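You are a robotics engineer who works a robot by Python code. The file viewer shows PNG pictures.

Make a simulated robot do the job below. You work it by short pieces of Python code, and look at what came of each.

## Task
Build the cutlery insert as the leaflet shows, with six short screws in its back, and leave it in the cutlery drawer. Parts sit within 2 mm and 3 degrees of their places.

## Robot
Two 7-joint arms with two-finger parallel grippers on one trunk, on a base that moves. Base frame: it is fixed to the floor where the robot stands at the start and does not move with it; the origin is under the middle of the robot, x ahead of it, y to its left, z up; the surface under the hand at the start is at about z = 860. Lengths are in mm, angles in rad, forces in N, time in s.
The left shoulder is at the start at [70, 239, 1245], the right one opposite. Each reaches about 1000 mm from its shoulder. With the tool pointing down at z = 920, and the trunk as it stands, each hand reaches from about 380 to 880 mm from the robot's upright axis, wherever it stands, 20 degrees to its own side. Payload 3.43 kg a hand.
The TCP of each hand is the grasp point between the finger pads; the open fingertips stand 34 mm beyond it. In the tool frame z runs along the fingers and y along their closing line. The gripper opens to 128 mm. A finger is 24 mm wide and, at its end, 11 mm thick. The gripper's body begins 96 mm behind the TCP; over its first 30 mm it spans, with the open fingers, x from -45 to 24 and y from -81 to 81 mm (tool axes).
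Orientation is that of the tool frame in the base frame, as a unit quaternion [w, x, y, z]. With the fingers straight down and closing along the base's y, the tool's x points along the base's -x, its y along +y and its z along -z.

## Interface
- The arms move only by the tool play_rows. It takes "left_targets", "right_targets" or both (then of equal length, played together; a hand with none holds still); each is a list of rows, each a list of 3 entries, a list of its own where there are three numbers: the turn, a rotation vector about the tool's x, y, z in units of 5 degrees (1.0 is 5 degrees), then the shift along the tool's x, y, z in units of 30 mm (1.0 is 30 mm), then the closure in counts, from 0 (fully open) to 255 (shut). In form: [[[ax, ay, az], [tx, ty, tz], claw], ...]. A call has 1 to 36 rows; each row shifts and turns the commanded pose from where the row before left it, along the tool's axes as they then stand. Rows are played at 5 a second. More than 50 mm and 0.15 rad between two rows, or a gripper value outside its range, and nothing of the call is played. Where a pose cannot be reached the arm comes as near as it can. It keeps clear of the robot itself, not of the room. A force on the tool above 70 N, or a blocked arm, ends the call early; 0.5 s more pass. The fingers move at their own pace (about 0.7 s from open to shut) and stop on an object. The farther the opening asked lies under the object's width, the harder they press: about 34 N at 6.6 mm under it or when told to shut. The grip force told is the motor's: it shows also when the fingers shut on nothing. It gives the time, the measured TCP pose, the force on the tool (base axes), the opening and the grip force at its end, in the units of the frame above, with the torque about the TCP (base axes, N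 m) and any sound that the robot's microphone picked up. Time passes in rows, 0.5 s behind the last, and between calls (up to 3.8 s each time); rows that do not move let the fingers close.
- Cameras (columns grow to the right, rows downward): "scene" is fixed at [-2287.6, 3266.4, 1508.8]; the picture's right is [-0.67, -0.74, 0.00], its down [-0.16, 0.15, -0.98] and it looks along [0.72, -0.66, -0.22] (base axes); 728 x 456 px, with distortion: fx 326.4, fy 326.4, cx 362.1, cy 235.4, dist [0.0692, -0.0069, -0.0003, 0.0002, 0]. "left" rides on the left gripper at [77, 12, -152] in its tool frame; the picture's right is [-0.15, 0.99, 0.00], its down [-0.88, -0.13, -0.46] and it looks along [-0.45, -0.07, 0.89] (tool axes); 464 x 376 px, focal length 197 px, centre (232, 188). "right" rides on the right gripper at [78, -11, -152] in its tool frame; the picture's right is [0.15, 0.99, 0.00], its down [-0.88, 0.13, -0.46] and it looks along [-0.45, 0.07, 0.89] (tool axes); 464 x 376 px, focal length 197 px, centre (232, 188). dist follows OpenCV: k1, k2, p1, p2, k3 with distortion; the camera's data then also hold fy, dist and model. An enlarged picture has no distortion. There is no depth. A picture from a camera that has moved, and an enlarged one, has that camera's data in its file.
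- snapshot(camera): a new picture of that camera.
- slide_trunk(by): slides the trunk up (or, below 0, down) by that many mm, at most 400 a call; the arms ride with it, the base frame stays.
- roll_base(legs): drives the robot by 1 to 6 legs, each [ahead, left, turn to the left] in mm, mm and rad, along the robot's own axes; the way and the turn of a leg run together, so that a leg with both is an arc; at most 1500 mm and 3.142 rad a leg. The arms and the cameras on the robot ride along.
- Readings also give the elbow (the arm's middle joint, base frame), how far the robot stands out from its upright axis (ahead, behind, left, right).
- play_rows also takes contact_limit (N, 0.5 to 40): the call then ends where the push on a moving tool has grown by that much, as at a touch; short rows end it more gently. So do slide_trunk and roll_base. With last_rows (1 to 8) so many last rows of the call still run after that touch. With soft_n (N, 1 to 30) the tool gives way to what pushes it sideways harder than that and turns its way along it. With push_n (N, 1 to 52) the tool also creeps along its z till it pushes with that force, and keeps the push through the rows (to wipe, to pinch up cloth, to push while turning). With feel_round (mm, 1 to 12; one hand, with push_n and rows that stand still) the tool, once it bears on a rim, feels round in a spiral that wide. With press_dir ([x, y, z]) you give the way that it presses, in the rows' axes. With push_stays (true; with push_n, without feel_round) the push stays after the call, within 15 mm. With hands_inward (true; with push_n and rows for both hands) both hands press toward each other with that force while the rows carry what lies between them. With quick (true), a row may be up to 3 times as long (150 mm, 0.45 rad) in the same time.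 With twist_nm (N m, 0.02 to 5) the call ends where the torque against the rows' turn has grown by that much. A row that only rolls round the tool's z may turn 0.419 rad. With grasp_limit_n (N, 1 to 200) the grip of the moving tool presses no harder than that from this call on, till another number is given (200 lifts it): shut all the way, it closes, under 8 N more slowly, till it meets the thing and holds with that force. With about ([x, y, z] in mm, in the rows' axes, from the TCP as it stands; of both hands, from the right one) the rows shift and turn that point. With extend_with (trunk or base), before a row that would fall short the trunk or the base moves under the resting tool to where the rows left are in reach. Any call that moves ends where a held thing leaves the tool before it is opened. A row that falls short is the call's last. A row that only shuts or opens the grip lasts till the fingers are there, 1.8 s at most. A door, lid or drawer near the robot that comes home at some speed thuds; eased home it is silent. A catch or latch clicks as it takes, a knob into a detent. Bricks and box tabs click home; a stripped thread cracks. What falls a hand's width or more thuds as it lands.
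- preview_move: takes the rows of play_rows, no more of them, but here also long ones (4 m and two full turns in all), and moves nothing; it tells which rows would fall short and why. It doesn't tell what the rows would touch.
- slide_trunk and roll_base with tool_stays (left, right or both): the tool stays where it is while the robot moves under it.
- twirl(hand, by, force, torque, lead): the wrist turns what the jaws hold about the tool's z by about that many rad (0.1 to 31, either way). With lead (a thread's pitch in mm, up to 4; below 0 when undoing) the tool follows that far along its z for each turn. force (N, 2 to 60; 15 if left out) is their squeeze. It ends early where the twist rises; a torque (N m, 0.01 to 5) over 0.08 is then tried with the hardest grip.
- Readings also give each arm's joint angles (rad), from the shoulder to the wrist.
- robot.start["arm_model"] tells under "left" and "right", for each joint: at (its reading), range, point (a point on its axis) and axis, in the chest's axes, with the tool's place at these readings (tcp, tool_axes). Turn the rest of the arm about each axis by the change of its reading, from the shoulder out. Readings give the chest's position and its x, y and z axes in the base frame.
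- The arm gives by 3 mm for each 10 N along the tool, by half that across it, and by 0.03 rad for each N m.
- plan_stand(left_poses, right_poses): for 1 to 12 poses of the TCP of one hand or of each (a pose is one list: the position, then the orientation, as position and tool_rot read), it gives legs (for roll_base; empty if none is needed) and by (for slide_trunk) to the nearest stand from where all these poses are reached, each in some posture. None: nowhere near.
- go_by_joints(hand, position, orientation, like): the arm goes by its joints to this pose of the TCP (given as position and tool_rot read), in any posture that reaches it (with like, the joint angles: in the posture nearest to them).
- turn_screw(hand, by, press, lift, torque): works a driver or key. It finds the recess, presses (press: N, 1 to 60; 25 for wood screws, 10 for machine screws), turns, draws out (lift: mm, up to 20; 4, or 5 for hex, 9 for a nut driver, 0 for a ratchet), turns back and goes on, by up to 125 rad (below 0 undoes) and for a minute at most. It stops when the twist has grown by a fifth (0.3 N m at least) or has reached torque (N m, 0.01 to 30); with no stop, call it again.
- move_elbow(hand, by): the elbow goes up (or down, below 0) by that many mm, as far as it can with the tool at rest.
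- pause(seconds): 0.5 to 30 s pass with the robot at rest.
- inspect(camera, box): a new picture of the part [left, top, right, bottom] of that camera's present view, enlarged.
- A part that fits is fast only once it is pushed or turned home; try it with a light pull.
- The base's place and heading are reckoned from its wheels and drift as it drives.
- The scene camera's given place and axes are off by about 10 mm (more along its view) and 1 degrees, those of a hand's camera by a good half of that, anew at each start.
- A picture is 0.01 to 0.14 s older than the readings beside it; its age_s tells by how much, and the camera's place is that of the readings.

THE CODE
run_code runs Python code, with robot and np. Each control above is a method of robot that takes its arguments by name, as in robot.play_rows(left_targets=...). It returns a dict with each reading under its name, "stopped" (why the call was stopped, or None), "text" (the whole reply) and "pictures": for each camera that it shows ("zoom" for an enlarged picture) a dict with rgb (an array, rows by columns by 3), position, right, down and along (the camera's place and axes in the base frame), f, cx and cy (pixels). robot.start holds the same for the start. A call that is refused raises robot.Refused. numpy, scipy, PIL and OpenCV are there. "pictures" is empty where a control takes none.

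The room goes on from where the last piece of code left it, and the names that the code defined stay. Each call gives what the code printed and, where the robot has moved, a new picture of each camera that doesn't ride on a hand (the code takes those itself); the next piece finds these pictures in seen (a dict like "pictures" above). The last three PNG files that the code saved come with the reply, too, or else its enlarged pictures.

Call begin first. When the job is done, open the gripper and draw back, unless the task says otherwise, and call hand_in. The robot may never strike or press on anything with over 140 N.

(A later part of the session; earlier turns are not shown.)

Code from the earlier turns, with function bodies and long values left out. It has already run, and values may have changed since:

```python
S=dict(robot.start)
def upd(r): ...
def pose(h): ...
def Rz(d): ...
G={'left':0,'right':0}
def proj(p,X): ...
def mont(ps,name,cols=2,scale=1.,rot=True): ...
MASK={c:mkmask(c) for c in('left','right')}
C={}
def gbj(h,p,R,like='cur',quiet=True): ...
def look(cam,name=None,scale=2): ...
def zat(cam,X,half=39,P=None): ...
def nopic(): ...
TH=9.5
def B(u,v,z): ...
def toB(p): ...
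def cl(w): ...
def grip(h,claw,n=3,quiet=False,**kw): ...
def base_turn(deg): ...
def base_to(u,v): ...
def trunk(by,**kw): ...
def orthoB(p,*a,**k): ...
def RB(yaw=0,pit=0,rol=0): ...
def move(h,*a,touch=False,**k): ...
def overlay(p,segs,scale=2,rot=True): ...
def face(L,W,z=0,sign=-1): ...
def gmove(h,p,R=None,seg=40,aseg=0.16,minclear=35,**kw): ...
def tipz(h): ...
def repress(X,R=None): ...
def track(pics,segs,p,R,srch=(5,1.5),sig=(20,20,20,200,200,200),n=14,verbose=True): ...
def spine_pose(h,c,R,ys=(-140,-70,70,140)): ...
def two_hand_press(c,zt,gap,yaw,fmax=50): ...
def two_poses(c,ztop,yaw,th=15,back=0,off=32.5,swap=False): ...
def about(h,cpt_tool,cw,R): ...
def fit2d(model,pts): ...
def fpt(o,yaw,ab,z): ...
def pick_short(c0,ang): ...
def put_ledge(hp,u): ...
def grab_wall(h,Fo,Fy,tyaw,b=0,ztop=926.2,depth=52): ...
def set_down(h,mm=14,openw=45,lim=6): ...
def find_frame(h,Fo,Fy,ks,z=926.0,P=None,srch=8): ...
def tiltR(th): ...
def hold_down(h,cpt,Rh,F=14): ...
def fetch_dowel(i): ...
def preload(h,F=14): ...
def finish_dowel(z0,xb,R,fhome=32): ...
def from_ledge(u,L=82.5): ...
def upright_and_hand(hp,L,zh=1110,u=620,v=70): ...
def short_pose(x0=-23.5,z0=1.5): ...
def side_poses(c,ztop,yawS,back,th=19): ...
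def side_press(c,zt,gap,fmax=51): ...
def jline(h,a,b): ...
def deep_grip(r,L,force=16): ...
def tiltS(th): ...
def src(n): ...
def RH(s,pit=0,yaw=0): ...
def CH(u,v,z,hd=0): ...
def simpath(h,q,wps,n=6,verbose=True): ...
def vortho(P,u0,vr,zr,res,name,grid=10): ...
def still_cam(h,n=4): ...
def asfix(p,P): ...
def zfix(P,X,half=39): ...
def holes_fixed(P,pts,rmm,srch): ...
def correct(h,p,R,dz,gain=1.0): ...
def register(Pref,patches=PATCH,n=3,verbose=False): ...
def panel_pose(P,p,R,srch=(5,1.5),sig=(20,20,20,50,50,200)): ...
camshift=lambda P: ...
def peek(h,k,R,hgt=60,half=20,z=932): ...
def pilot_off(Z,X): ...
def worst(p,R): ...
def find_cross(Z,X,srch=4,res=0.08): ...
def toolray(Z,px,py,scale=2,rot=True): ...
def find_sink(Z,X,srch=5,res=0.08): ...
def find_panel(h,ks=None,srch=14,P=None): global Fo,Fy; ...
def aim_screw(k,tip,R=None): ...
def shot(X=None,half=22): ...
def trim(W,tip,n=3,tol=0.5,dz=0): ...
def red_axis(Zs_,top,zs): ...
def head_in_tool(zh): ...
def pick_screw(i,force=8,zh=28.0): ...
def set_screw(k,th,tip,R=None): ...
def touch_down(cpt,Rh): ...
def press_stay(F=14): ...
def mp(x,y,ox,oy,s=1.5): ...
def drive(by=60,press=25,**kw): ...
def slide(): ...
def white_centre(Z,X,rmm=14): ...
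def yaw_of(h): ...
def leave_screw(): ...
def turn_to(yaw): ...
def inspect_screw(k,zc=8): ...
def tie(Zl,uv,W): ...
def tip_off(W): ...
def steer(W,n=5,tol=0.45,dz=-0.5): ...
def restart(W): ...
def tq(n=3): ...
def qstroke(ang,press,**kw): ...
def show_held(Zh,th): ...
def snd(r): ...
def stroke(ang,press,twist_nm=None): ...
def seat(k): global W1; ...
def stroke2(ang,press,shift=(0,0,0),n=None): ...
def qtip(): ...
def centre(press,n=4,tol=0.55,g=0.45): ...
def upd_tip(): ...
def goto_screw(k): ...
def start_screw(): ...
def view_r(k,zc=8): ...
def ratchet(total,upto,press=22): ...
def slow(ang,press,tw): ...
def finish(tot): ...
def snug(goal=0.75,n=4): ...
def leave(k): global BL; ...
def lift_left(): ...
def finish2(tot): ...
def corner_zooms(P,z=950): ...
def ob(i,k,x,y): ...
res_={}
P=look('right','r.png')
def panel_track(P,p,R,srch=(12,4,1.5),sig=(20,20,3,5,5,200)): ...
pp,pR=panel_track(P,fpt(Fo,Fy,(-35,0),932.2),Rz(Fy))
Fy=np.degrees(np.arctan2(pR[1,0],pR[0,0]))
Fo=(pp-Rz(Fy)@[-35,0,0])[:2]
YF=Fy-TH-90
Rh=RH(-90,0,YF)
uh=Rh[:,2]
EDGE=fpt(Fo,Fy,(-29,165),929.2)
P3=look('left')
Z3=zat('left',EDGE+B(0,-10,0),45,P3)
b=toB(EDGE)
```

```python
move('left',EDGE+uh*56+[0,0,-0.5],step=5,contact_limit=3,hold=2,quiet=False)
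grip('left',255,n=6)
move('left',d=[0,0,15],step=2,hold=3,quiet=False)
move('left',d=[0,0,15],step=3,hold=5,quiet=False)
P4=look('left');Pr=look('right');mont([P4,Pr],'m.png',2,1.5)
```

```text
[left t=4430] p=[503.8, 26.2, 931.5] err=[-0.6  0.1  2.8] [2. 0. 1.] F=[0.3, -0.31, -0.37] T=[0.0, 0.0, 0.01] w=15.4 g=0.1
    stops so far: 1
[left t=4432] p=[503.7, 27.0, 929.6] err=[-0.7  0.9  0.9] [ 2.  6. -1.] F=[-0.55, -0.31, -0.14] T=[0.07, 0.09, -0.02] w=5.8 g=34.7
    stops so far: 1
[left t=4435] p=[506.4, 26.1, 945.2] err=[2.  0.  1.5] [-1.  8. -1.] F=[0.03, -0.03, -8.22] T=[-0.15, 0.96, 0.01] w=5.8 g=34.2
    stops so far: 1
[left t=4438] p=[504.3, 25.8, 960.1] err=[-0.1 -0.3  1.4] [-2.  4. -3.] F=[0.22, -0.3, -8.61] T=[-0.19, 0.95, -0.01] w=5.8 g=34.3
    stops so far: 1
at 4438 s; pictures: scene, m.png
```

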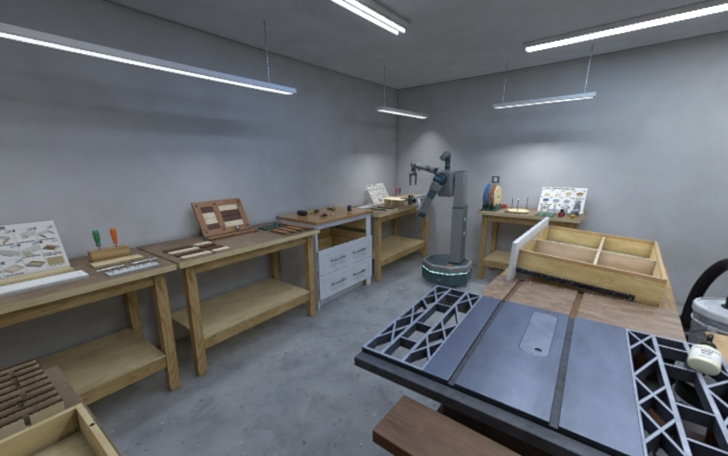

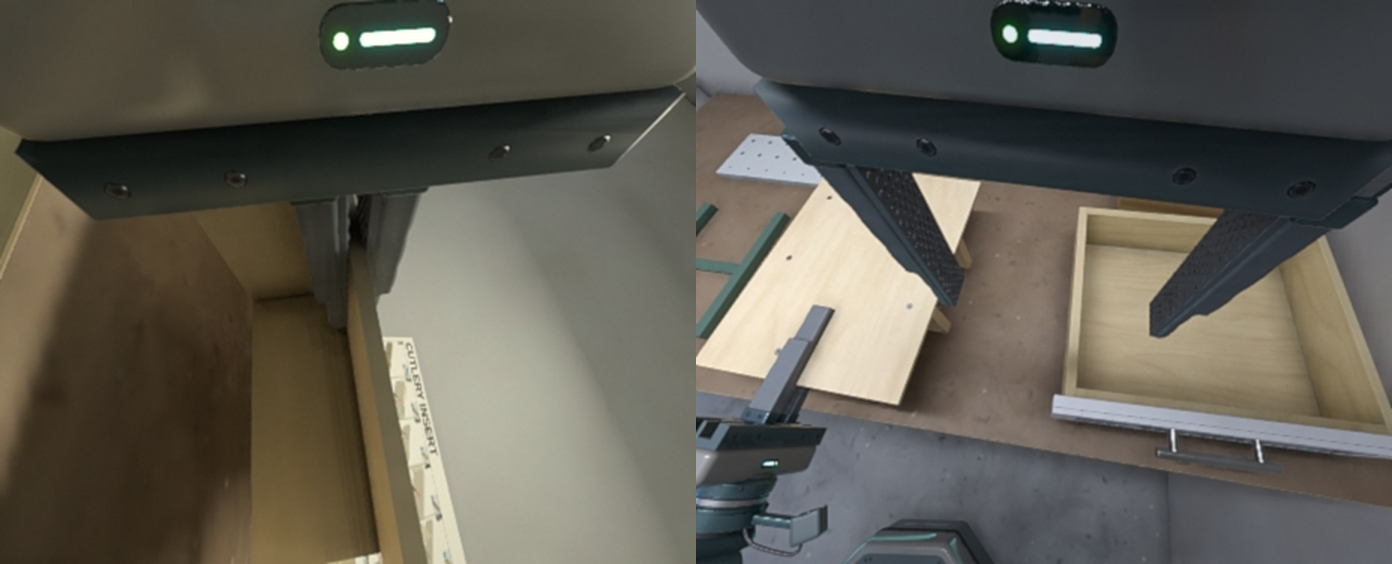

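```python
q=S['left_joint angles']; print(q)
wps=[(C['left'][0],C['left'][1],1245),(B(500,-55,1060),RH(-90,0,0),1345),(B(480,-30,1090),RH(-90,28,-8),1345),(B(480,-30,1190),RH(-90,28,-8),1445),(B(500,20,1195),RH(-90,60,-18),1445),(B(540,40,1190),RH(-90,90,-20),1445),
 (B(540,40,1190),RB(0),1445),(B(540,40,1190),RB(-90),1445),(B(500,30,1195),RH(90,60),1445),(B(460,0,1190),RH(90,28),1445),(B(460,0,1090),RH(90,28),1345),(B(440,-30,1020),RH(90,0),1345),(B(420,-50,920),RH(90,0),1245),(B(380,-50,864),RH(90,0),1245)]
simpath('left',q,wps)
```

```text
[0.415, 0.023, -1.002, 1.782, -0.922, -1.023, 2.676]
[ 500.  -55. 1060.] [ 0.41  0.02 -1.    1.78 -0.93 -1.02  2.68] margin (np.float64(0.32), 7) err 0.0 elbow [ 72. 205. 960.]
[ 480.  -30. 1090.] [ 0.58  0.06 -0.88  2.05 -0.16 -1.5   2.24] margin (np.float64(0.43), 7) err 0.0 elbow [134. 232. 999.]
[ 480.  -30. 1190.] [ 0.58  0.06 -0.88  2.05 -0.16 -1.5   2.24] margin (np.float64(0.46), 2) err 0.0 elbow [ 134.  232. 1099.]
[ 500.   20. 1195.] [ 0.83  0.05 -0.66  1.82  0.45 -1.9   2.  ] margin (np.float64(0.1), 6) err 0.0 elbow [ 214.  241. 1176.]
[ 540.   40. 1190.] [ 1.22  0.03 -0.92  1.17  0.96 -1.96  1.98] margin (np.float64(0.05), 6) err 0.0 elbow [ 290.  240. 1317.]
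[ 540.   40. 1190.] [ 1.29  0.08 -1.08  1.17  1.12 -1.86  0.82] margin (np.float64(0.07), 6) err 0.0 elbow [ 295.  258. 1343.]
[ 540.   40. 1190.] [ 1.37  0.11 -1.23  1.17  1.26 -1.77 -0.72] margin (np.float64(0.16), 6) err 0.0 elbow [ 299.  270. 1369.]
[ 500.   30. 1195.] [ 1.27  0.29 -1.31  1.81  0.82 -1.65 -0.33] margin (np.float64(0.27), 6) err 0.0 elbow [ 270.  342. 1331.]
[ 460.    0. 1190.] [ 1.16  0.29 -1.56  2.11  0.08 -1.7  -0.05] margin (np.float64(0.31), 6) err 0.0 elbow [ 251.  337. 1277.]
[ 460.    0. 1090.] [ 1.16  0.29 -1.56  2.11  0.08 -1.7  -0.05] margin (np.float64(0.31), 6) err 0.0 elbow [ 251.  337. 1177.]
[ 440.  -30. 1020.] [ 0.99  0.2  -1.88  1.88 -0.67 -1.7   0.19] margin (np.float64(0.31), 6) err 0.0 elbow [ 221.  298. 1102.]
[420. -50. 920.] [ 0.96  0.16 -1.89  1.89 -0.68 -1.75  0.16] margin (np.float64(0.26), 6) err 0.0 elbow [220. 278. 992.]
[380. -50. 864.] [ 0.86  0.15 -1.97  1.83 -0.78 -1.78  0.22] margin (np.float64(0.22), 6) err 0.0 elbow [192. 271. 958.]
at 4438 s; pictures: none, as the robot has not moved
```

```python
def held():
    r=upd(robot.pause(seconds=0.5)); print(toB(r['left_position']).round(0),'F',r['left_mean force'],'T(tool)',(pose('left')[1].T@r['left_wrist_torque']).round(2),'w',r['left_width'],r['left_joint angles'])
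def tr(by):
    R=C['left'][1]; p=C['left'][0]; trunk(by)
PA=look('left')
trunk(100); move('left',B(480,-30,1090),RH(-90,28,-8),astep=0.06,step=15); held()
trunk(100); move('left',B(500,20,1195),RH(-90,60,-18),astep=0.06,step=15); held()
move('left',B(540,40,1190),RH(-90,89,-20),astep=0.06,step=15); held()
PB=look('left'); mont([PA,PB],'m.png',2,1.5)
```

```text
trunk [-137.0, -74.0, 1343.0] None
[ 480.  -29. 1091.] F [0.16, 0.17, -8.65] T(tool) [-0.78 -0.   -0.01] w 5.8 [0.567, 0.052, -0.871, 2.066, -0.183, -1.503, 2.217]
trunk [-137.4, -74.1, 1444.5] None
[ 499.   20. 1197.] F [-0.06, 0.31, -8.9] T(tool) [-0.34  0.03 -0.02] w 5.8 [0.819, 0.037, -0.641, 1.855, 0.435, -1.927, 1.984]
[ 541.   40. 1191.] F [-0.24, -0.01, -8.52] T(tool) [ 0.18  0.02 -0.  ] w 5.8 [1.18, 0.03, -0.862, 1.236, 0.894, -1.991, 1.983]
at 4451 s; pictures: scene, m.png
```

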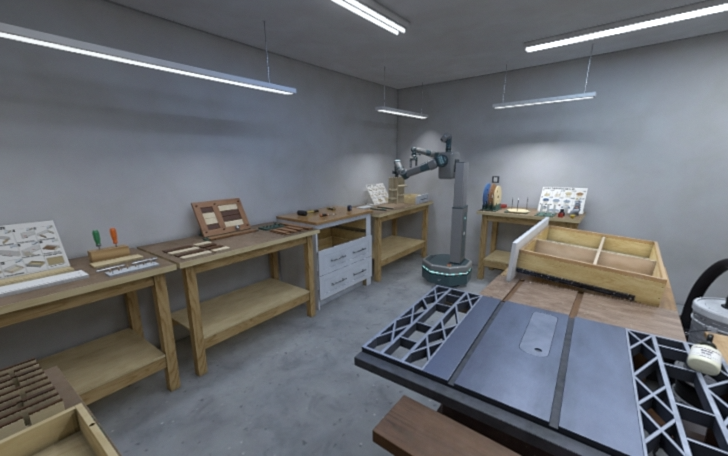

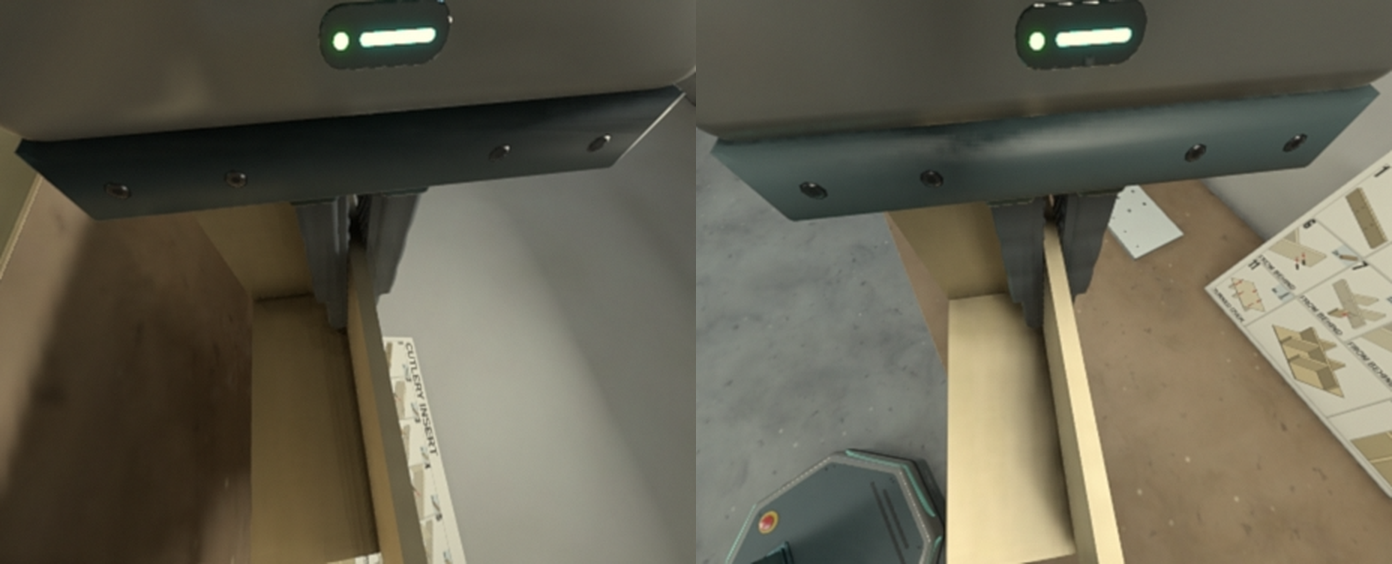

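```python
move('left',B(540,40,1190),RB(-10),astep=0.08); move('left',B(540,40,1190),RB(-90),astep=0.08); held()
move('left',B(500,30,1185),RH(90,60),astep=0.06,step=15); held()
move('left',B(460,0,1170),RH(90,28),astep=0.06,step=15); trunk(-100); held()
move('left',B(440,-30,1010),RH(90,0),astep=0.06,step=15); held()
PB=look('left'); Pr=look('right'); mont([PB,Pr],'m.png',2,1.5)
```

```text
[ 539.   39. 1190.] F [-0.22, 0.03, -8.31] T(tool) [0.21 0.05 0.  ] w 5.8 [1.424, 0.138, -1.323, 1.216, 1.346, -1.723, -0.661]
[ 499.   28. 1186.] F [-0.02, -0.03, -8.03] T(tool) [ 0.58  0.06 -0.  ] w 5.8 [1.361, 0.307, -1.429, 1.841, 0.88, -1.578, -0.232]
trunk [-138.4, -73.5, 1345.7] None
[ 458.   -2. 1069.] F [0.51, 0.14, -8.6] T(tool) [0.93 0.03 0.01] w 5.8 [1.229, 0.278, -1.703, 2.101, 0.089, -1.686, 0.089]
[ 441.  -29. 1009.] F [0.31, 0.08, -9.02] T(tool) [ 0.93 -0.02  0.01] w 5.8 [1.054, 0.169, -1.997, 1.871, -0.604, -1.765, 0.283]
at 4471 s; pictures: scene, m.png
```

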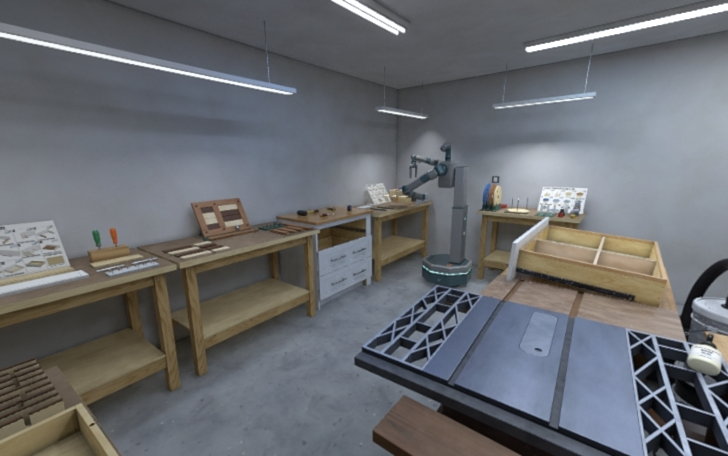

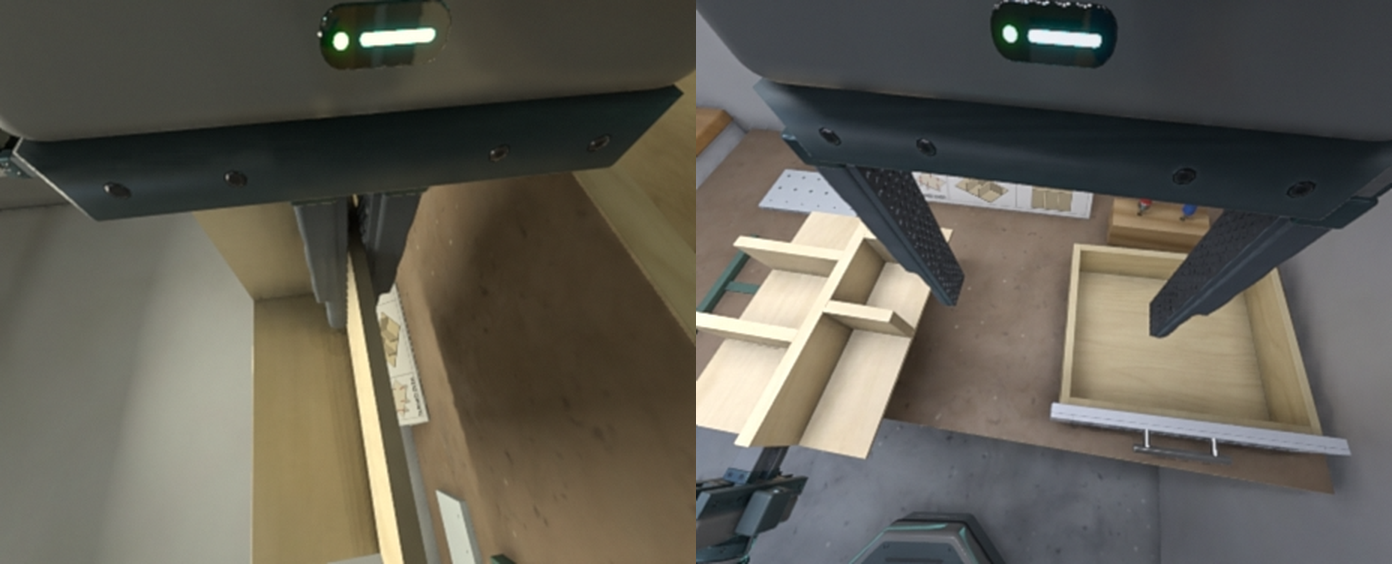

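```python
trunk(-100)
move('left',B(376,-50,890),RH(90,0),step=10,hold=1,contact_limit=5)
move('left',B(376,-50,870),step=3,hold=2,contact_limit=3,quiet=False)
for i in range(12):
    move('left',d=[0,0,-1],step=0.5,hold=2); F=S['left_mean force'][2]; print(S['left_position'][2],F,S['left_wrist_torque'])
    if F>-1.5: break
Pr=look('right'); P=look('left'); mont([P,Pr],'m.png',2,1.5)
```

```text
trunk [-139.1, -73.7, 1248.6] None
[left t=4479] p=[381.4, 11.5, 869.2] err=[ 2.3 -1.2 -0.8] [ 4. -2.  2.] F=[0.46, 0.39, -8.21] T=[-0.16, 0.98, -0.01] w=5.8 g=34.2
    stops so far: 1
869.4 -8.26 [-0.13, 0.94, 0.0]
868.6 -8.58 [-0.15, 0.97, -0.01]
867.9 -8.18 [-0.16, 0.97, 0.05]
867.1 -8.39 [-0.13, 0.91, 0.04]
864.7 -8.33 [-0.14, 0.95, 0.0]
862.5 -7.89 [-0.16, 0.94, -0.05]
862.6 -7.95 [-0.14, 0.94, 0.01]
862.1 -7.58 [-0.21, 0.88, 0.03]
862.0 -5.77 [-0.2, 0.83, -0.01]
861.5 0.7 [-0.24, 0.54, 0.01]
at 4488 s; pictures: scene, m.png
```

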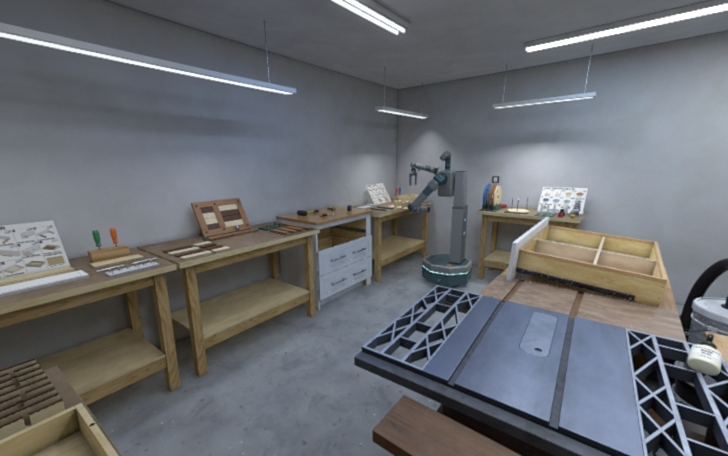

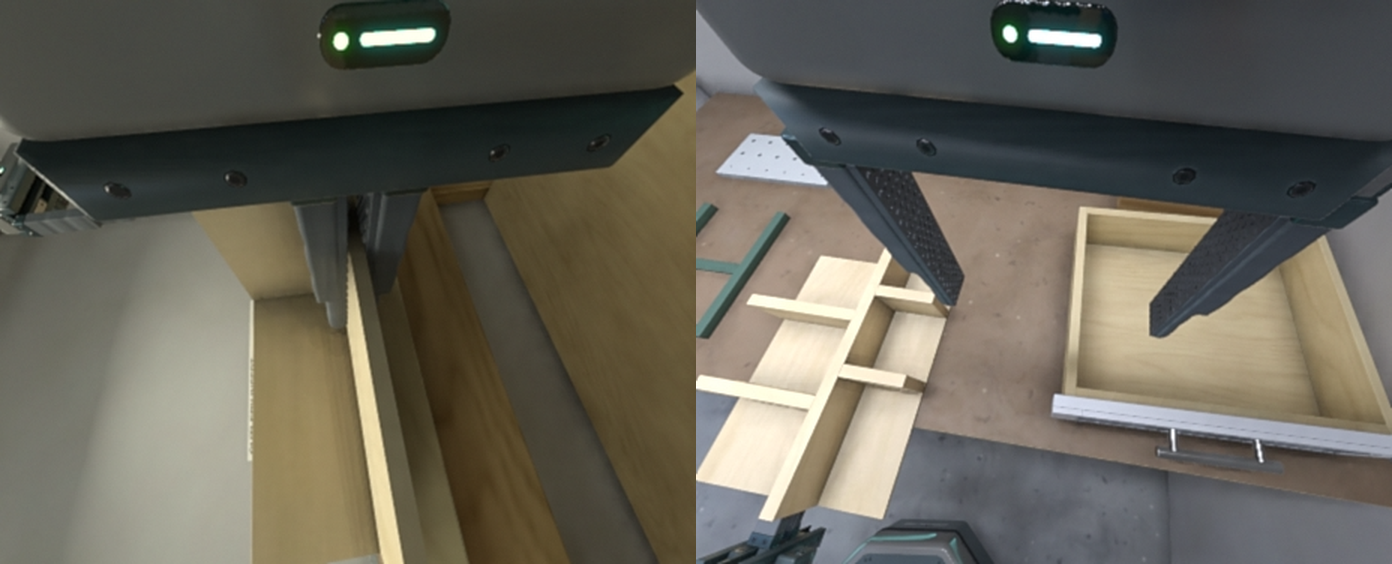

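```python
move('left',d=[0,0,1],hold=1); grip('left',cl(18),n=4)
def insert_segs():
    s=[]
    for y0,y1 in((-163,-66),(-44,44),(66,163)): s.append(([-7.5,y0,0],[-7.5,y1,0]))
    for y0,y1 in((-163,-26),(-4,84),(106,163)): s.append(([7.5,y0,0],[7.5,y1,0]))
    for y in(-55,55):
        for e in(-7.5,7.5): s.append(([-158,y+e,0],[-10,y+e,0]))
        s.append(([-160,y-7,0],[-160,y+7,0]))
    for y in(-15,95):
        for e in(-7.5,7.5): s.append(([10,y+e,0],[88,y+e,0]))
        s.append(([90,y-7,0],[90,y+7,0]))
    s+= [([-7,165,0],[7,165,0]),([-7,-165,0],[7,-165,0])]
    s+= [([-160,-160,-66],[-160,160,-66]),([90,-160,-66],[90,160,-66]),([-155,165,-66],[85,165,-66]),([-155,-165,-66],[85,-165,-66])]
    return s
ISEG=insert_segs()
def track_insert(Ps,p,R,srch=(6,2.5,1.2),sig=(20,20,3,10,10,200)):
    Zs_=[]
    for P in Ps:
        for a,b in[(-150,-55),(-150,55),(80,-15),(80,95),(0,150),(0,-150),(-20,-30),(-20,60),(-150,155),(-150,-155),(80,155),(80,-155)]:
            X=p+R@[a,b,-66 if abs(b)>152 else 0]; (u,v),zc=proj(P,X)
            if zc>50 and 5<u<459 and 5<v<371 and not MASK[P['cam']][int(v),int(u)]: Zs_.append(zat(P['cam'],X,42,P))
    return track(Zs_,ISEG,p,R,srch=srch,sig=sig,n=14)
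gmove('right',B(560,-60,1120),RB(0)); move('right',hold=3)
P=look('right'); Ip,IR=track_insert([P],B(486,-79,932),Rz(TH-90)); print(toB(Ip).round(2),np.degrees(np.arctan2(IR[1,0],IR[0,0]))-TH)
mont([overlay(P,[[Ip+IR@np.array(s[0]),Ip+IR@np.array(s[1])] for s in ISEG],2)],'m.png',1,1.3)
```

```text
[left t=4491] p=[380.3, 12.0, 861.6] err=[ 1.2 -0.7  0.6] [ 4. -2.  2.] F=[-0.03, 0.02, -0.1] T=[0.0, 0.02, 0.05] w=17.8 g=0.0
    stops so far: 1
right clear (264, 'drawer') elbow [ 368. -338. 1306.]
 track shift [ 3.01  0.42 -0.78] turn deg [0.15 0.15 0.27] inl [0, 15, 30, 4, 20, 43, 6, 13, 14, 16, 5, 14, 18, 19, 14, 34, 6, 28, 28, 0, 10, 9, 19, 0] of 422 mad 0.11
[486.42 -82.01 931.22] -89.73221149030654
at 4500 s; pictures: scene, m.png
```

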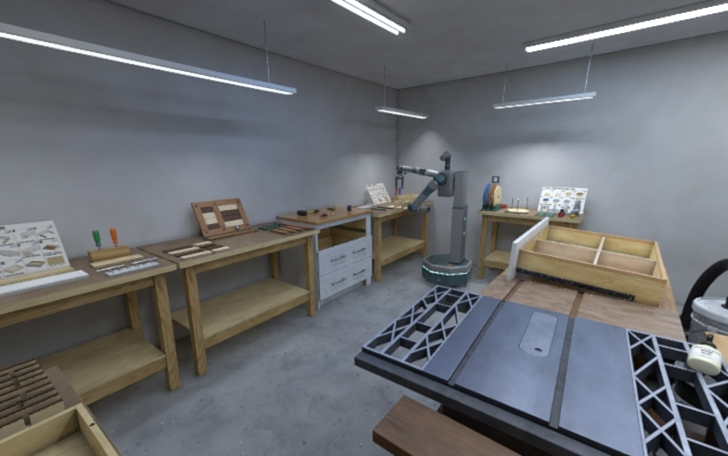

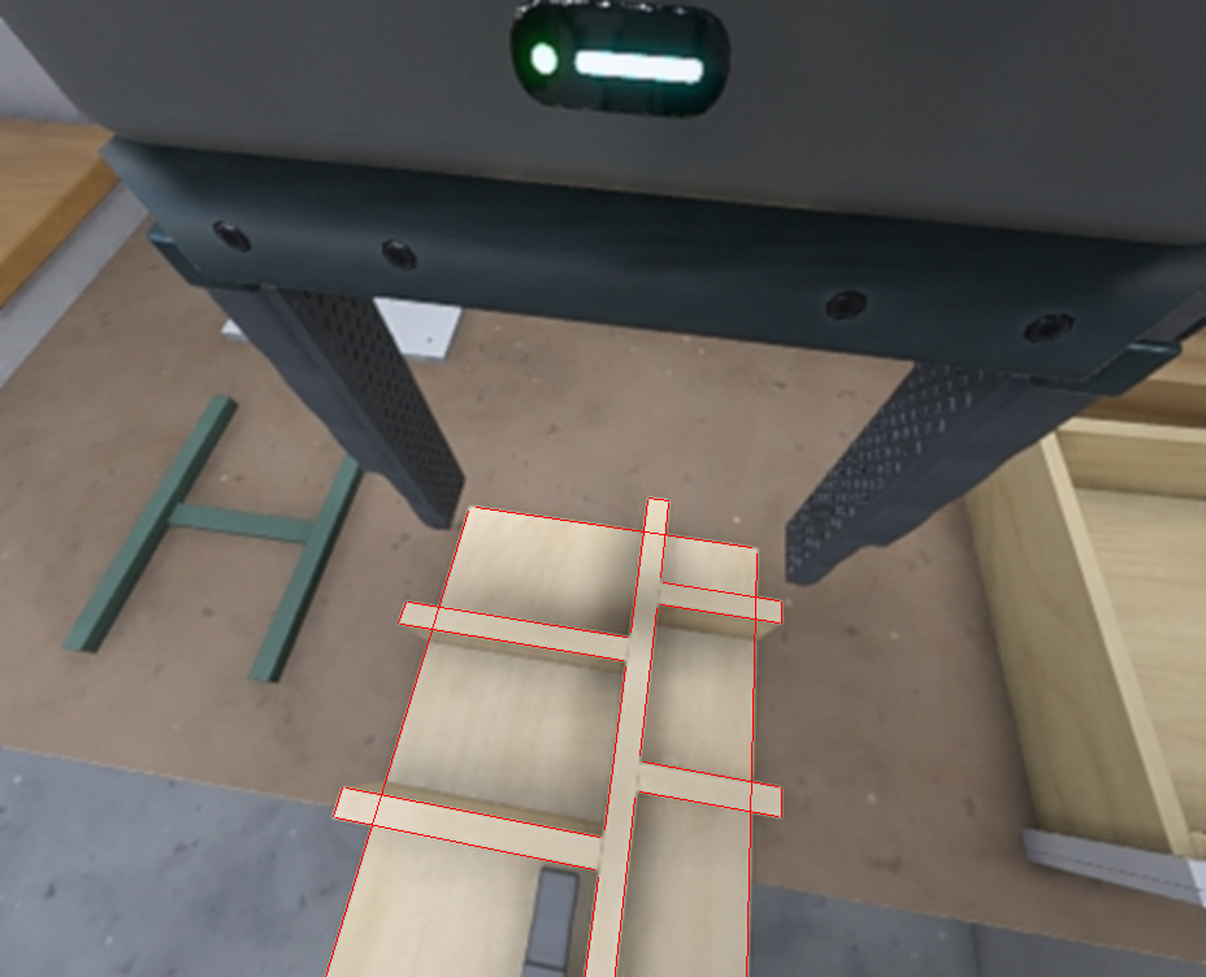

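```python
yI=np.degrees(np.arctan2(IR[1,0],IR[0,0]))-TH; Rg=RB(yI-90)
GP=Ip+Rz(yI+TH)@[0,10,0]; GP[2]=932
G['right']=cl(38)
gmove('right',GP+[0,0,150],RB(-90)); gmove('right',GP+[0,0,100],Rg); move('right',GP+[0,0,48],step=10,hold=3); print(S['right_joint angles'])
P=look('right'); Ip2,IR2=track_insert([P],Ip,IR,srch=(4,2,1.2)); t=P['tR'].T@(Ip2+IR2@[0,10,0]-P['tp']); print('grip point in tool',t.round(2))
off=P['tR']@[t[0],t[1]+0.6,0]; off[2]=0
move('right',[*(C['right'][0]+off)[:2],910],step=4,contact_limit=3,hold=2,quiet=False)
grip('right',cl(22),n=2,quiet=True); grip('right',255,n=6,grasp_limit_n=200)
move('left',d=-B(1,0,0)*105,step=6,contact_limit=3,quiet=False)
P=look('right'); Pl=look('left'); mont([P,Pl],'m.png',2,1.5)
```

```text
right clear (256, 'drawer') elbow [ 359. -394. 1294.]
right clear (239, 'drawer') elbow [ 362. -393. 1279.]
[1.58, 0.485, -1.655, 1.618, -1.569, 1.491, 1.265]
 track shift [-0.4   0.08  0.35] turn deg [-0.22 -0.19 -0.03] inl [1, 11, 3, 5, 12, 0, 1, 1, 0, 8, 9, 14, 2, 2, 0, 9, 9, 14, 0, 0, 1, 4, 3, 0] of 116 mad 0.10
grip point in tool [ 0.52 -0.91 48.21]
[right t=4524] p=[502.7, 1.4, 908.9] err=[-0.9 -0.1 -1.1] [-0.  2.  2.] F=[0.39, 0.24, 0.0] T=[0.0, -0.01, 0.0] w=38.0 g=0.1
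    stops so far: 1
[right t=4526] p=[503.1, 1.5, 908.8] err=[-0.5  0.  -1.2] [-0.  2. -0.] F=[0.61, 0.33, 0.21] T=[0.0, -0.01, 0.0] w=14.9 g=33.8
    stops so far: 1
[left t=4531] p=[278.5, -6.5, 861.6] err=[ 3.  -1.9  0.6] [ 4. -2.  2.] F=[0.3, -0.3, 0.4] T=[0.0, 0.01, -0.03] w=17.8 g=0.2
    stops so far: 1
at 4531 s; pictures: scene, m.png
```

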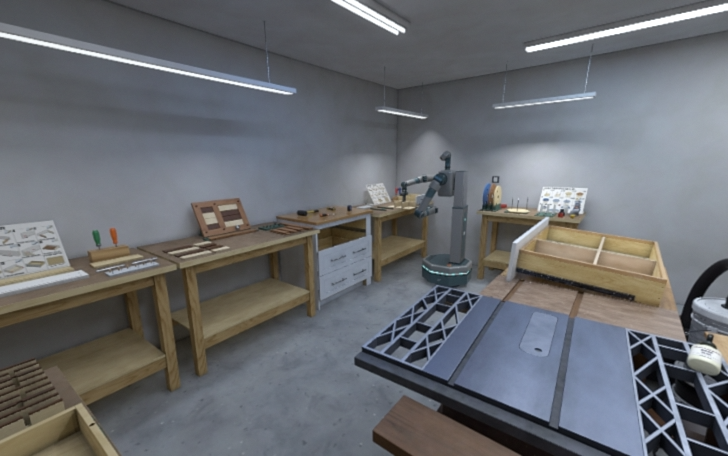

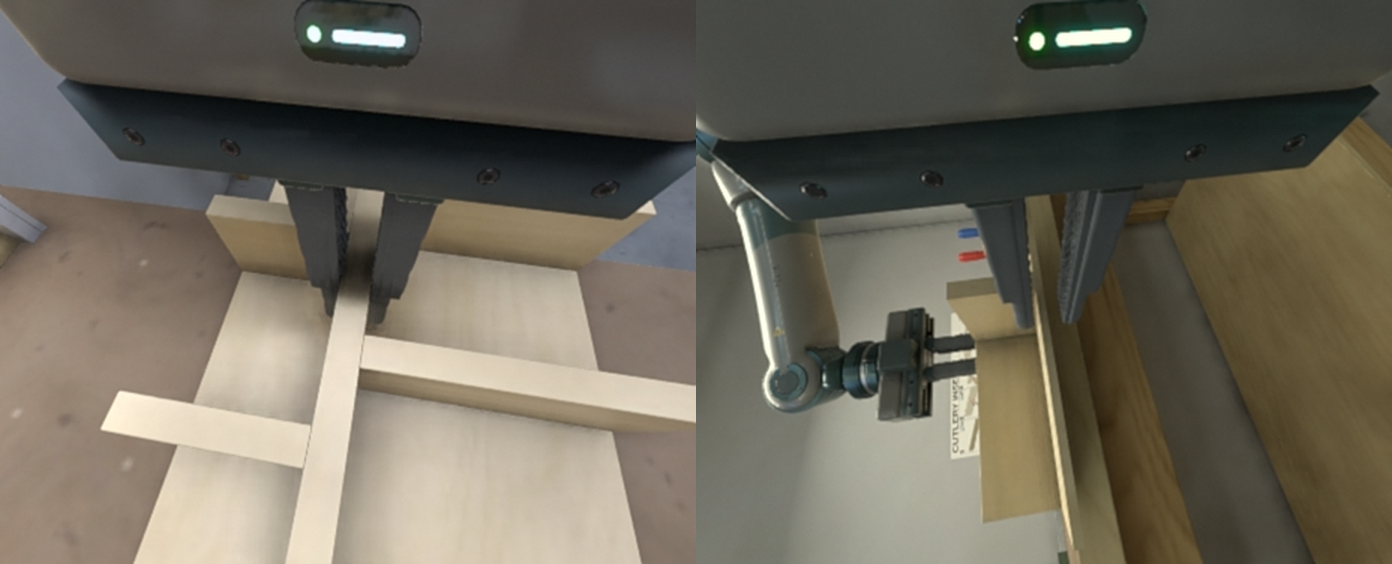

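```python
def heldR():
    r=upd(robot.pause(seconds=0.5)); print(toB(r['right_position']).round(0),'F',r['right_mean force'],'T(tool)',(pose('right')[1].T@r['right_wrist_torque']).round(2),'w',r['right_width'],r['right_joint angles'])
def insert_in_tool(p=None,R=None,srch=(3,1.5,1)):
    P=look('right'); 
    if p is None: p,R=IT
    pw,Rw=track_insert([P],P['tp']+P['tR']@p,P['tR']@R,srch=srch,sig=(5,5,3,15,15,30))
    return P['tR'].T@(pw-P['tp']),P['tR'].T@Rw
c,R=pose('right'); IT=(R.T@(Ip2-c),R.T@Rz(yI+TH)); IT=insert_in_tool(); print(IT[0].round(2))
move('right',d=[0,0,12],step=2,hold=2); heldR()
IT1=insert_in_tool(); print(IT1[0].round(2))
move('right',B(630,-90,928),step=8,contact_limit=8)
move('right',R=RB(-88),astep=0.07,contact_limit=8); heldR()
IT2=insert_in_tool(*IT1); print(IT2[0].round(2))
P=look('right'); Pl=look('left'); mont([P,Pl],'m.png',2,1.5)
```

```text
track shift [-0.43 -0.83 -1.32] turn deg [-0.01 -0.3   0.5 ] inl [0, 0, 2, 0, 3, 0, 0, 0, 0, 3, 3, 0, 0, 0, 0, 5, 6, 14, 0, 0, 0, 2, 0, 0] of 38 mad 0.03
[-10.45  -0.47 -21.36]
[496. -82. 922.] F [0.25, 0.15, -8.13] T(tool) [-0.22  0.07  0.  ] w 14.9 [1.517, 0.476, -1.716, 1.599, -1.628, 1.4, 1.262]
 track shift [-0.02 -0.05 -0.06] turn deg [ 0.02 -0.09 -0.01] inl [0, 1, 2, 0, 3, 0, 0, 0, 0, 3, 3, 0, 0, 0, 0, 6, 7, 14, 0, 0, 0, 2, 0, 0] of 41 mad 0.06
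[-10.5   -0.49 -21.3 ]
[629. -90. 929.] F [-0.1, -0.33, -8.12] T(tool) [-0.19  0.05  0.03] w 14.9 [1.497, 0.293, -1.658, 0.976, -1.569, 1.442, -0.778]
 track shift [-0.01  0.02 -0.07] turn deg [ 0.02 -0.02 -0.1 ] inl [0, 1, 2, 0, 3, 0, 0, 0, 0, 3, 3, 0, 0, 0, 0, 6, 7, 14, 0, 0, 0, 2, 0, 0] of 41 mad 0.07
[-10.48  -0.5  -21.23]
at 4546 s; pictures: scene, m.png
```

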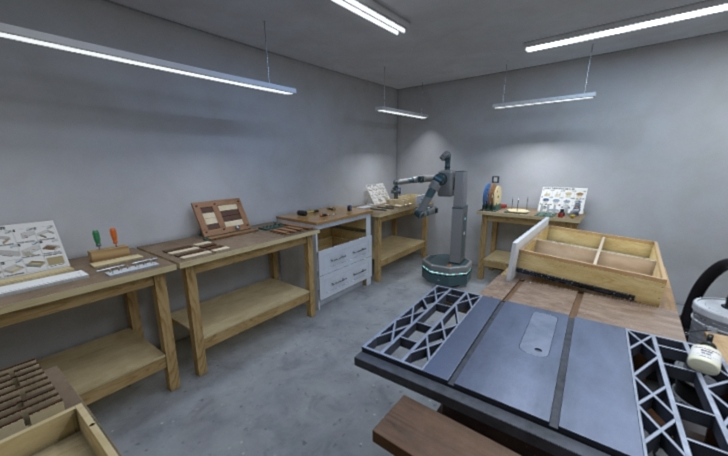

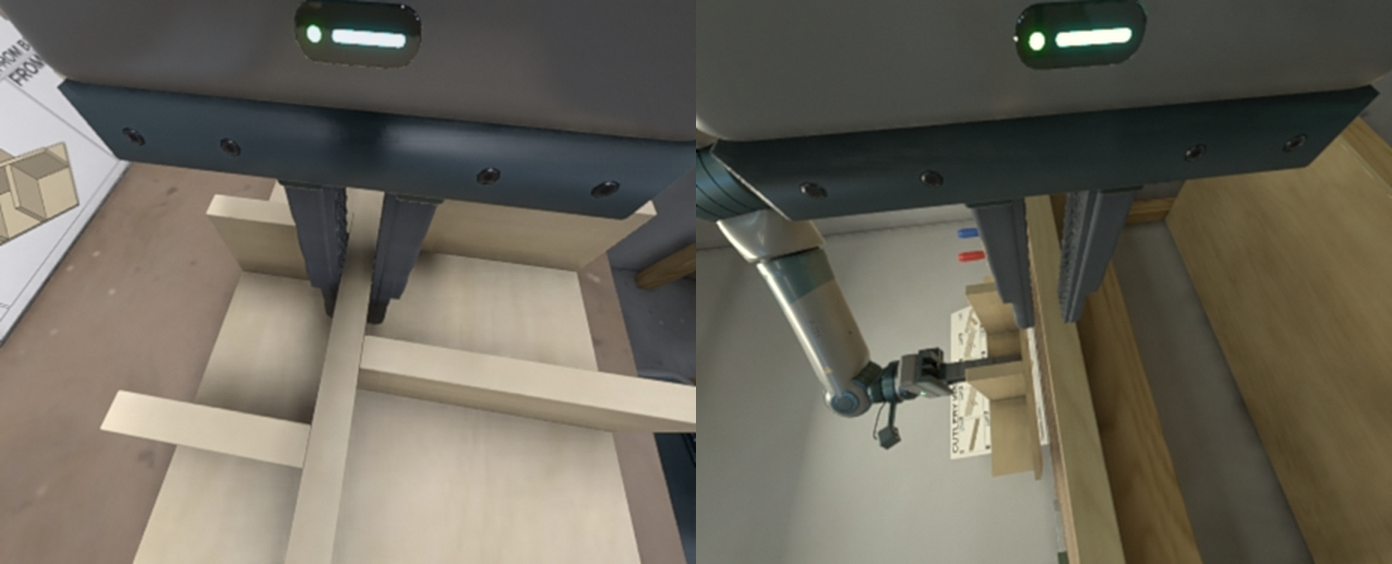

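```python
move('right',d=[0,0,-12],step=3,hold=1)
for i in range(12):
    move('right',d=[0,0,-1],step=0.5,hold=2); F=S['right_mean force'][2]
    if F>-1.5: break
print(S['right_position'],F)
grip('right',cl(38),n=3,quiet=True); move('right',d=[0,0,75],step=6,contact_limit=3); gmove('right',B(450,-270,1170),RB(-60),claw=0)
gmove('left',B(330,40,1000),RH(80,0)); print(S['left_joint angles'])
for tgt in (B(400,150,1150),B(380,220,1120)):
    try: gbj('left',tgt,RB(0),like=[1.8,0.9,-1.5,2.0,-1.3,1.7,-1.8]); break
    except robot.Refused as e: print(e)
print(S['left_joint angles'],toB(S['left_elbow']).round(0),toB(C['left'][0]))
```

```text
[635.8, 15.9, 908.8] 0.41
right clear (194, 'wallR') elbow [ 269. -544. 1328.]
left clear (241, 'bench') elbow [107. 368. 919.]
[0.651, 0.407, -1.571, 2.37, -0.918, -1.676, -0.145]
[1.78, 0.538, -1.47, 1.784, -1.346, 1.731, -2.004] [ 229.  440. 1327.] [ 400.  150. 1150.]
at 4582 s; pictures: scene
```

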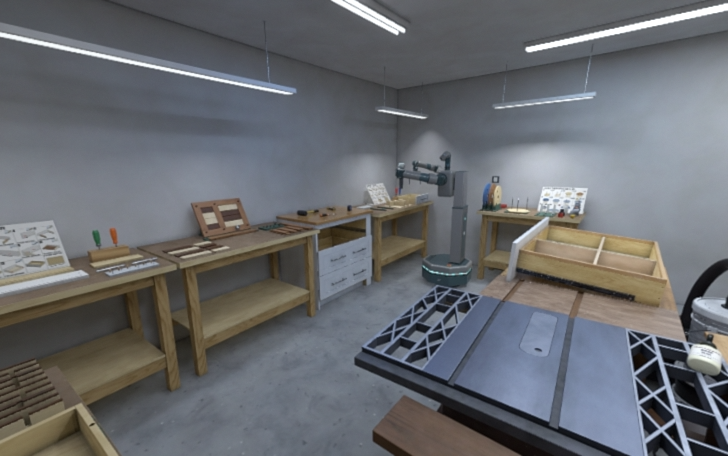

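```python
base_to(110,0); trunk(70)
for h in C: print(h,toB(C[h][0]).round(0),toB(S[h+'_elbow']).round(0))
gmove('left',B(600,200,1200),RB(0))
gmove('right',B(660,-400,1200),RB(-87)); gmove('right',B(650,-610,1210),RB(-87)); move('right',hold=3); print(S['right_joint angles'])
PD=look('right','r.png')
orthoB(PD,952,[440,800],[-760,-320],0.4,'o.png',50)
```

```text
base [115.1, 23.9, 0.309] [117.   5.   0.] stopped None out [650.0, 299.0, 499.0, 627.0]
    stops so far: 1
trunk [117.8, 23.9, 1313.0] None
right [ 720. -213. 1244.] [ 542. -491. 1400.]
left [ 669.  205. 1219.] [ 495.  490. 1396.]
left clear (435, 'cabinet') elbow [ 479.  517. 1393.]
right clear (130, 'wallR') elbow [ 402. -612. 1352.]
right clear (101, 'wallR') elbow [ 328. -639. 1330.]
[1.819, 1.518, -1.456, 1.573, -1.559, 1.93, -1.428]
at 4602 s; pictures: scene, r.png, o.png
```

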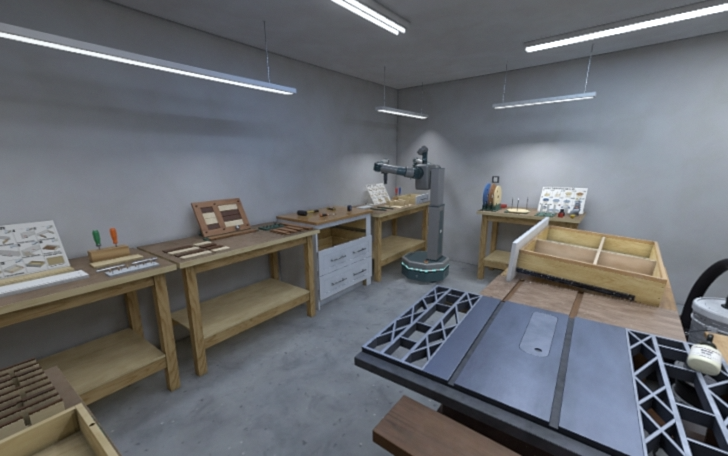

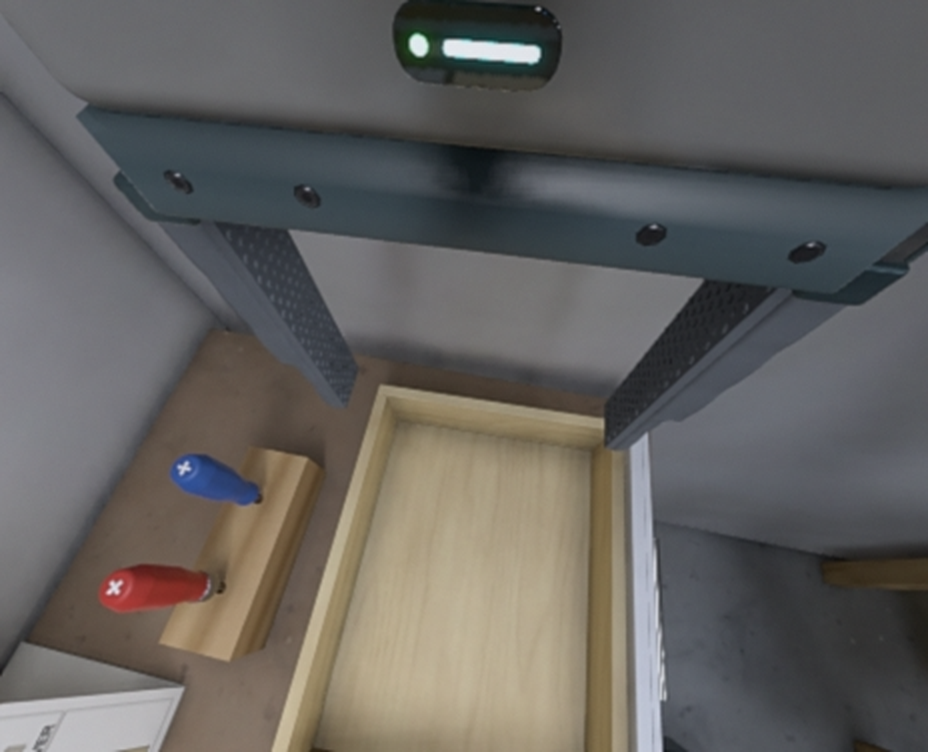

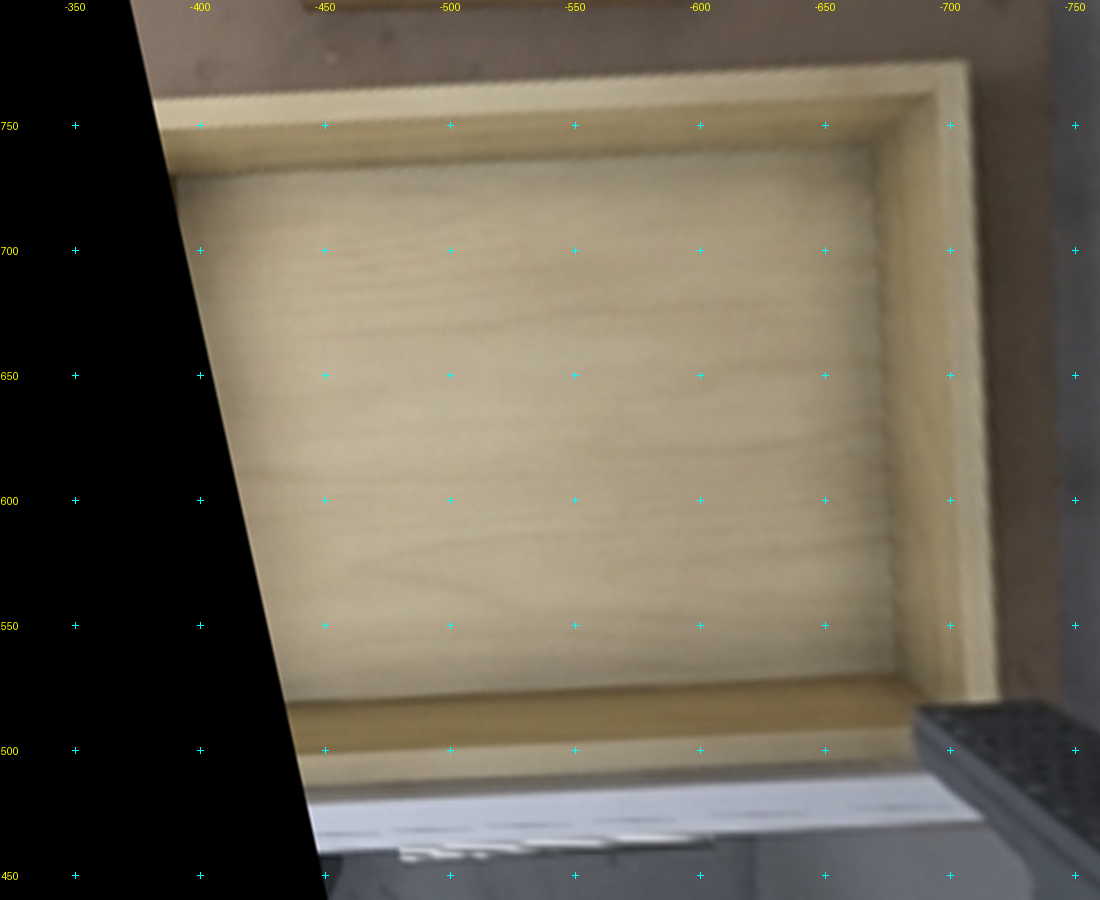

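```python
def drawer_segs(hx=126.5,hy=166.5,t=12):
    s=[]
    for sx in(-1,1): s.append(([sx*hx,-hy+3,0],[sx*hx,hy-3,0]))
    for sy in(-1,1): s.append(([-hx+3,sy*hy,0],[hx-3,sy*hy,0])); s.append(([-hx-8,sy*(hy+t),0],[hx+8,sy*(hy+t),0]))
    s.append(([hx+t,-hy-8,0],[hx+t,hy+8,0])); return s
def drawer_zooms(P,p,R):
    Zs_=[]
    for a,b in[(132,-165),(132,-60),(132,60),(132,165),(-130,-165),(-130,-60),(-130,60),(-130,165),(0,172),(0,-172)]:
        X=p+R@[a,b,0]; (u,v),zc=proj(P,X)
        if zc>50 and 5<u<459 and 5<v<371 and not MASK[P['cam']][int(v),int(u)]: Zs_.append(zat(P['cam'],X,42,P))
    return Zs_
Dp=B(628.5,-535,952); DR=Rz(TH+2.7)
ZA=drawer_zooms(PD,Dp,DR)
gmove('right',B(640,-430,1150),RB(-87)); move('right',hold=3); PD2=look('right'); ZB=drawer_zooms(PD2,Dp,DR)
for hx,hy in((126,166),(126.5,166.5),(127,167)):
    print(hx,hy)
    for Zs_ in (ZA,ZB,ZA+ZB):
        p,R=track(Zs_,drawer_segs(hx,hy),Dp,DR,srch=(5,2.5,1.2),sig=(20,20,5,2,2,200),n=30); print('    ',toB(p).round(2),(np.degrees(np.arctan2(R[1,0],R[0,0]))-TH).round(2))
nopic()
```

```text
right clear (113, 'wallR') elbow [ 362. -627. 1332.]
126 166
 track shift [0.41 0.56 1.52] turn deg [-0.02  0.02  0.04] inl [22, 31, 35, 33, 0, 0, 29] of 150 mad 0.04
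     [ 628.88 -534.42  953.52] 2.74
 track shift [ 1.75  1.06 -2.58] turn deg [-0.01  0.    0.08] inl [0, 21, 7, 0, 31, 31, 22] of 112 mad 0.04
     [ 630.2  -533.85  949.42] 2.78
 track shift [0.3  1.   1.62] turn deg [-0.22 -0.01  0.02] inl [25, 52, 35, 33, 30, 31, 52] of 259 mad 0.10
     [ 628.76 -533.99  953.62] 2.72
126.5 166.5
 track shift [ 0.39  0.4  -0.06] turn deg [-0.02  0.02  0.04] inl [22, 31, 35, 33, 0, 0, 29] of 150 mad 0.03
     [ 628.87 -534.58  951.94] 2.74
 track shift [ 1.59  0.55 -3.52] turn deg [0.01 0.01 0.09] inl [0, 21, 7, 0, 31, 31, 22] of 115 mad 0.04
     [ 630.06 -534.37  948.48] 2.79
 track shift [ 0.35  0.55 -0.06] turn deg [-0.11  0.    0.04] inl [25, 52, 35, 33, 31, 31, 51] of 258 mad 0.05
     [ 628.82 -534.43  951.94] 2.74
127 167
 track shift [ 0.36  0.24 -1.64] turn deg [-0.02  0.02  0.04] inl [22, 31, 35, 33, 0, 0, 29] of 150 mad 0.03
     [ 628.85 -534.74  950.36] 2.74
 track shift [ 1.45  0.04 -4.5 ] turn deg [0.02 0.01 0.09] inl [0, 21, 7, 0, 31, 31, 22] of 115 mad 0.03
     [ 629.94 -534.89  947.5 ] 2.79
 track shift [ 0.38  0.09 -1.74] turn deg [0.03 0.   0.07] inl [25, 52, 35, 33, 31, 31, 51] of 258 mad 0.05
     [ 628.88 -534.89  950.26] 2.77
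at 4607 s; pictures: scene, n.png
```

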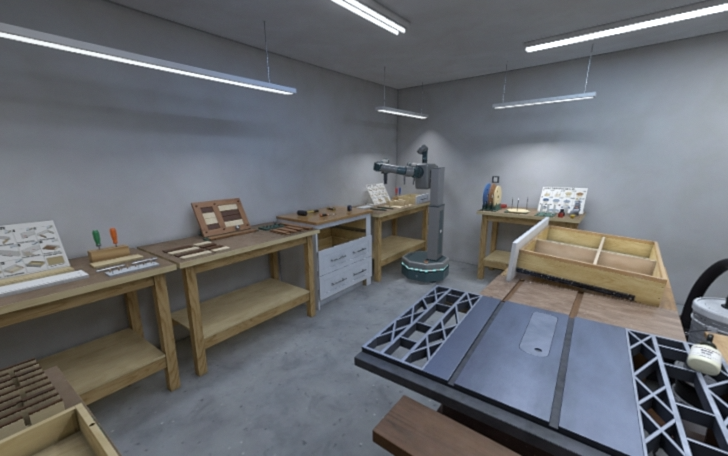

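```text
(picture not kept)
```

```python
print(IT, Dp, DR)
print(ISEG)
print(pose('right'), pose('left'))
```

```text
(array([-10.44598965,  -0.46597181, -21.35951897]), array([[ 0.0029094 ,  0.99996462, -0.00789317],
       [ 0.99998805, -0.00294029, -0.0039046 ],
       [-0.00392767, -0.00788171, -0.99996123]])) [ 708.1809697  -423.93037654  952.        ] [[ 0.97741589 -0.2113248   0.        ]
 [ 0.2113248   0.97741589  0.        ]
 [ 0.          0.          1.        ]]
[([-7.5, -163, 0], [-7.5, -66, 0]), ([-7.5, -44, 0], [-7.5, 44, 0]), ([-7.5, 66, 0], [-7.5, 163, 0]), ([7.5, -163, 0], [7.5, -26, 0]), ([7.5, -4, 0], [7.5, 84, 0]), ([7.5, 106, 0], [7.5, 163, 0]), ([-158, -62.5, 0], [-10, -62.5, 0]), ([-158, -47.5, 0], [-10, -47.5, 0]), ([-160, -62, 0], [-160, -48, 0]), ([-158, 47.5, 0], [-10, 47.5, 0]), ([-158, 62.5, 0], [-10, 62.5, 0]), ([-160, 48, 0], [-160, 62, 0]), ([10, -22.5, 0], [88, -22.5, 0]), ([10, -7.5, 0], [88, -7.5, 0]), ([90, -22, 0], [90, -8, 0]), ([10, 87.5, 0], [88, 87.5, 0]), ([10, 102.5, 0], [88, 102.5, 0]), ([90, 88, 0], [90, 102, 0]), ([-7, 165, 0], [7, 165, 0]), ([-7, -165, 0], [7, -165, 0]), ([-160, -160, -66], [-160, 160, -66]), ([90, -160, -66], [90, 160, -66]), ([-155, 165, -66], [85, 165, -66]), ([-155, -165, -66], [85, -165, -66])]
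(array([ 701.4, -321.2, 1150.2]), array([[-2.17987101e-01,  9.75951601e-01, -3.10301924e-04],
       [ 9.75947597e-01,  2.17987101e-01,  2.81273679e-03],
       [ 2.81273679e-03,  3.10301924e-04, -9.99995996e-01]])) (array([ 557.5,  296.3, 1202.9]), array([[-9.85537037e-01, -1.69448442e-01, -1.99351108e-03],
       [-1.69448442e-01,  9.85539039e-01, -1.70128958e-04],
       [ 1.99351108e-03,  1.70128958e-04, -9.99997998e-01]]))
at 4607 s; pictures: none, as the robot has not moved
```

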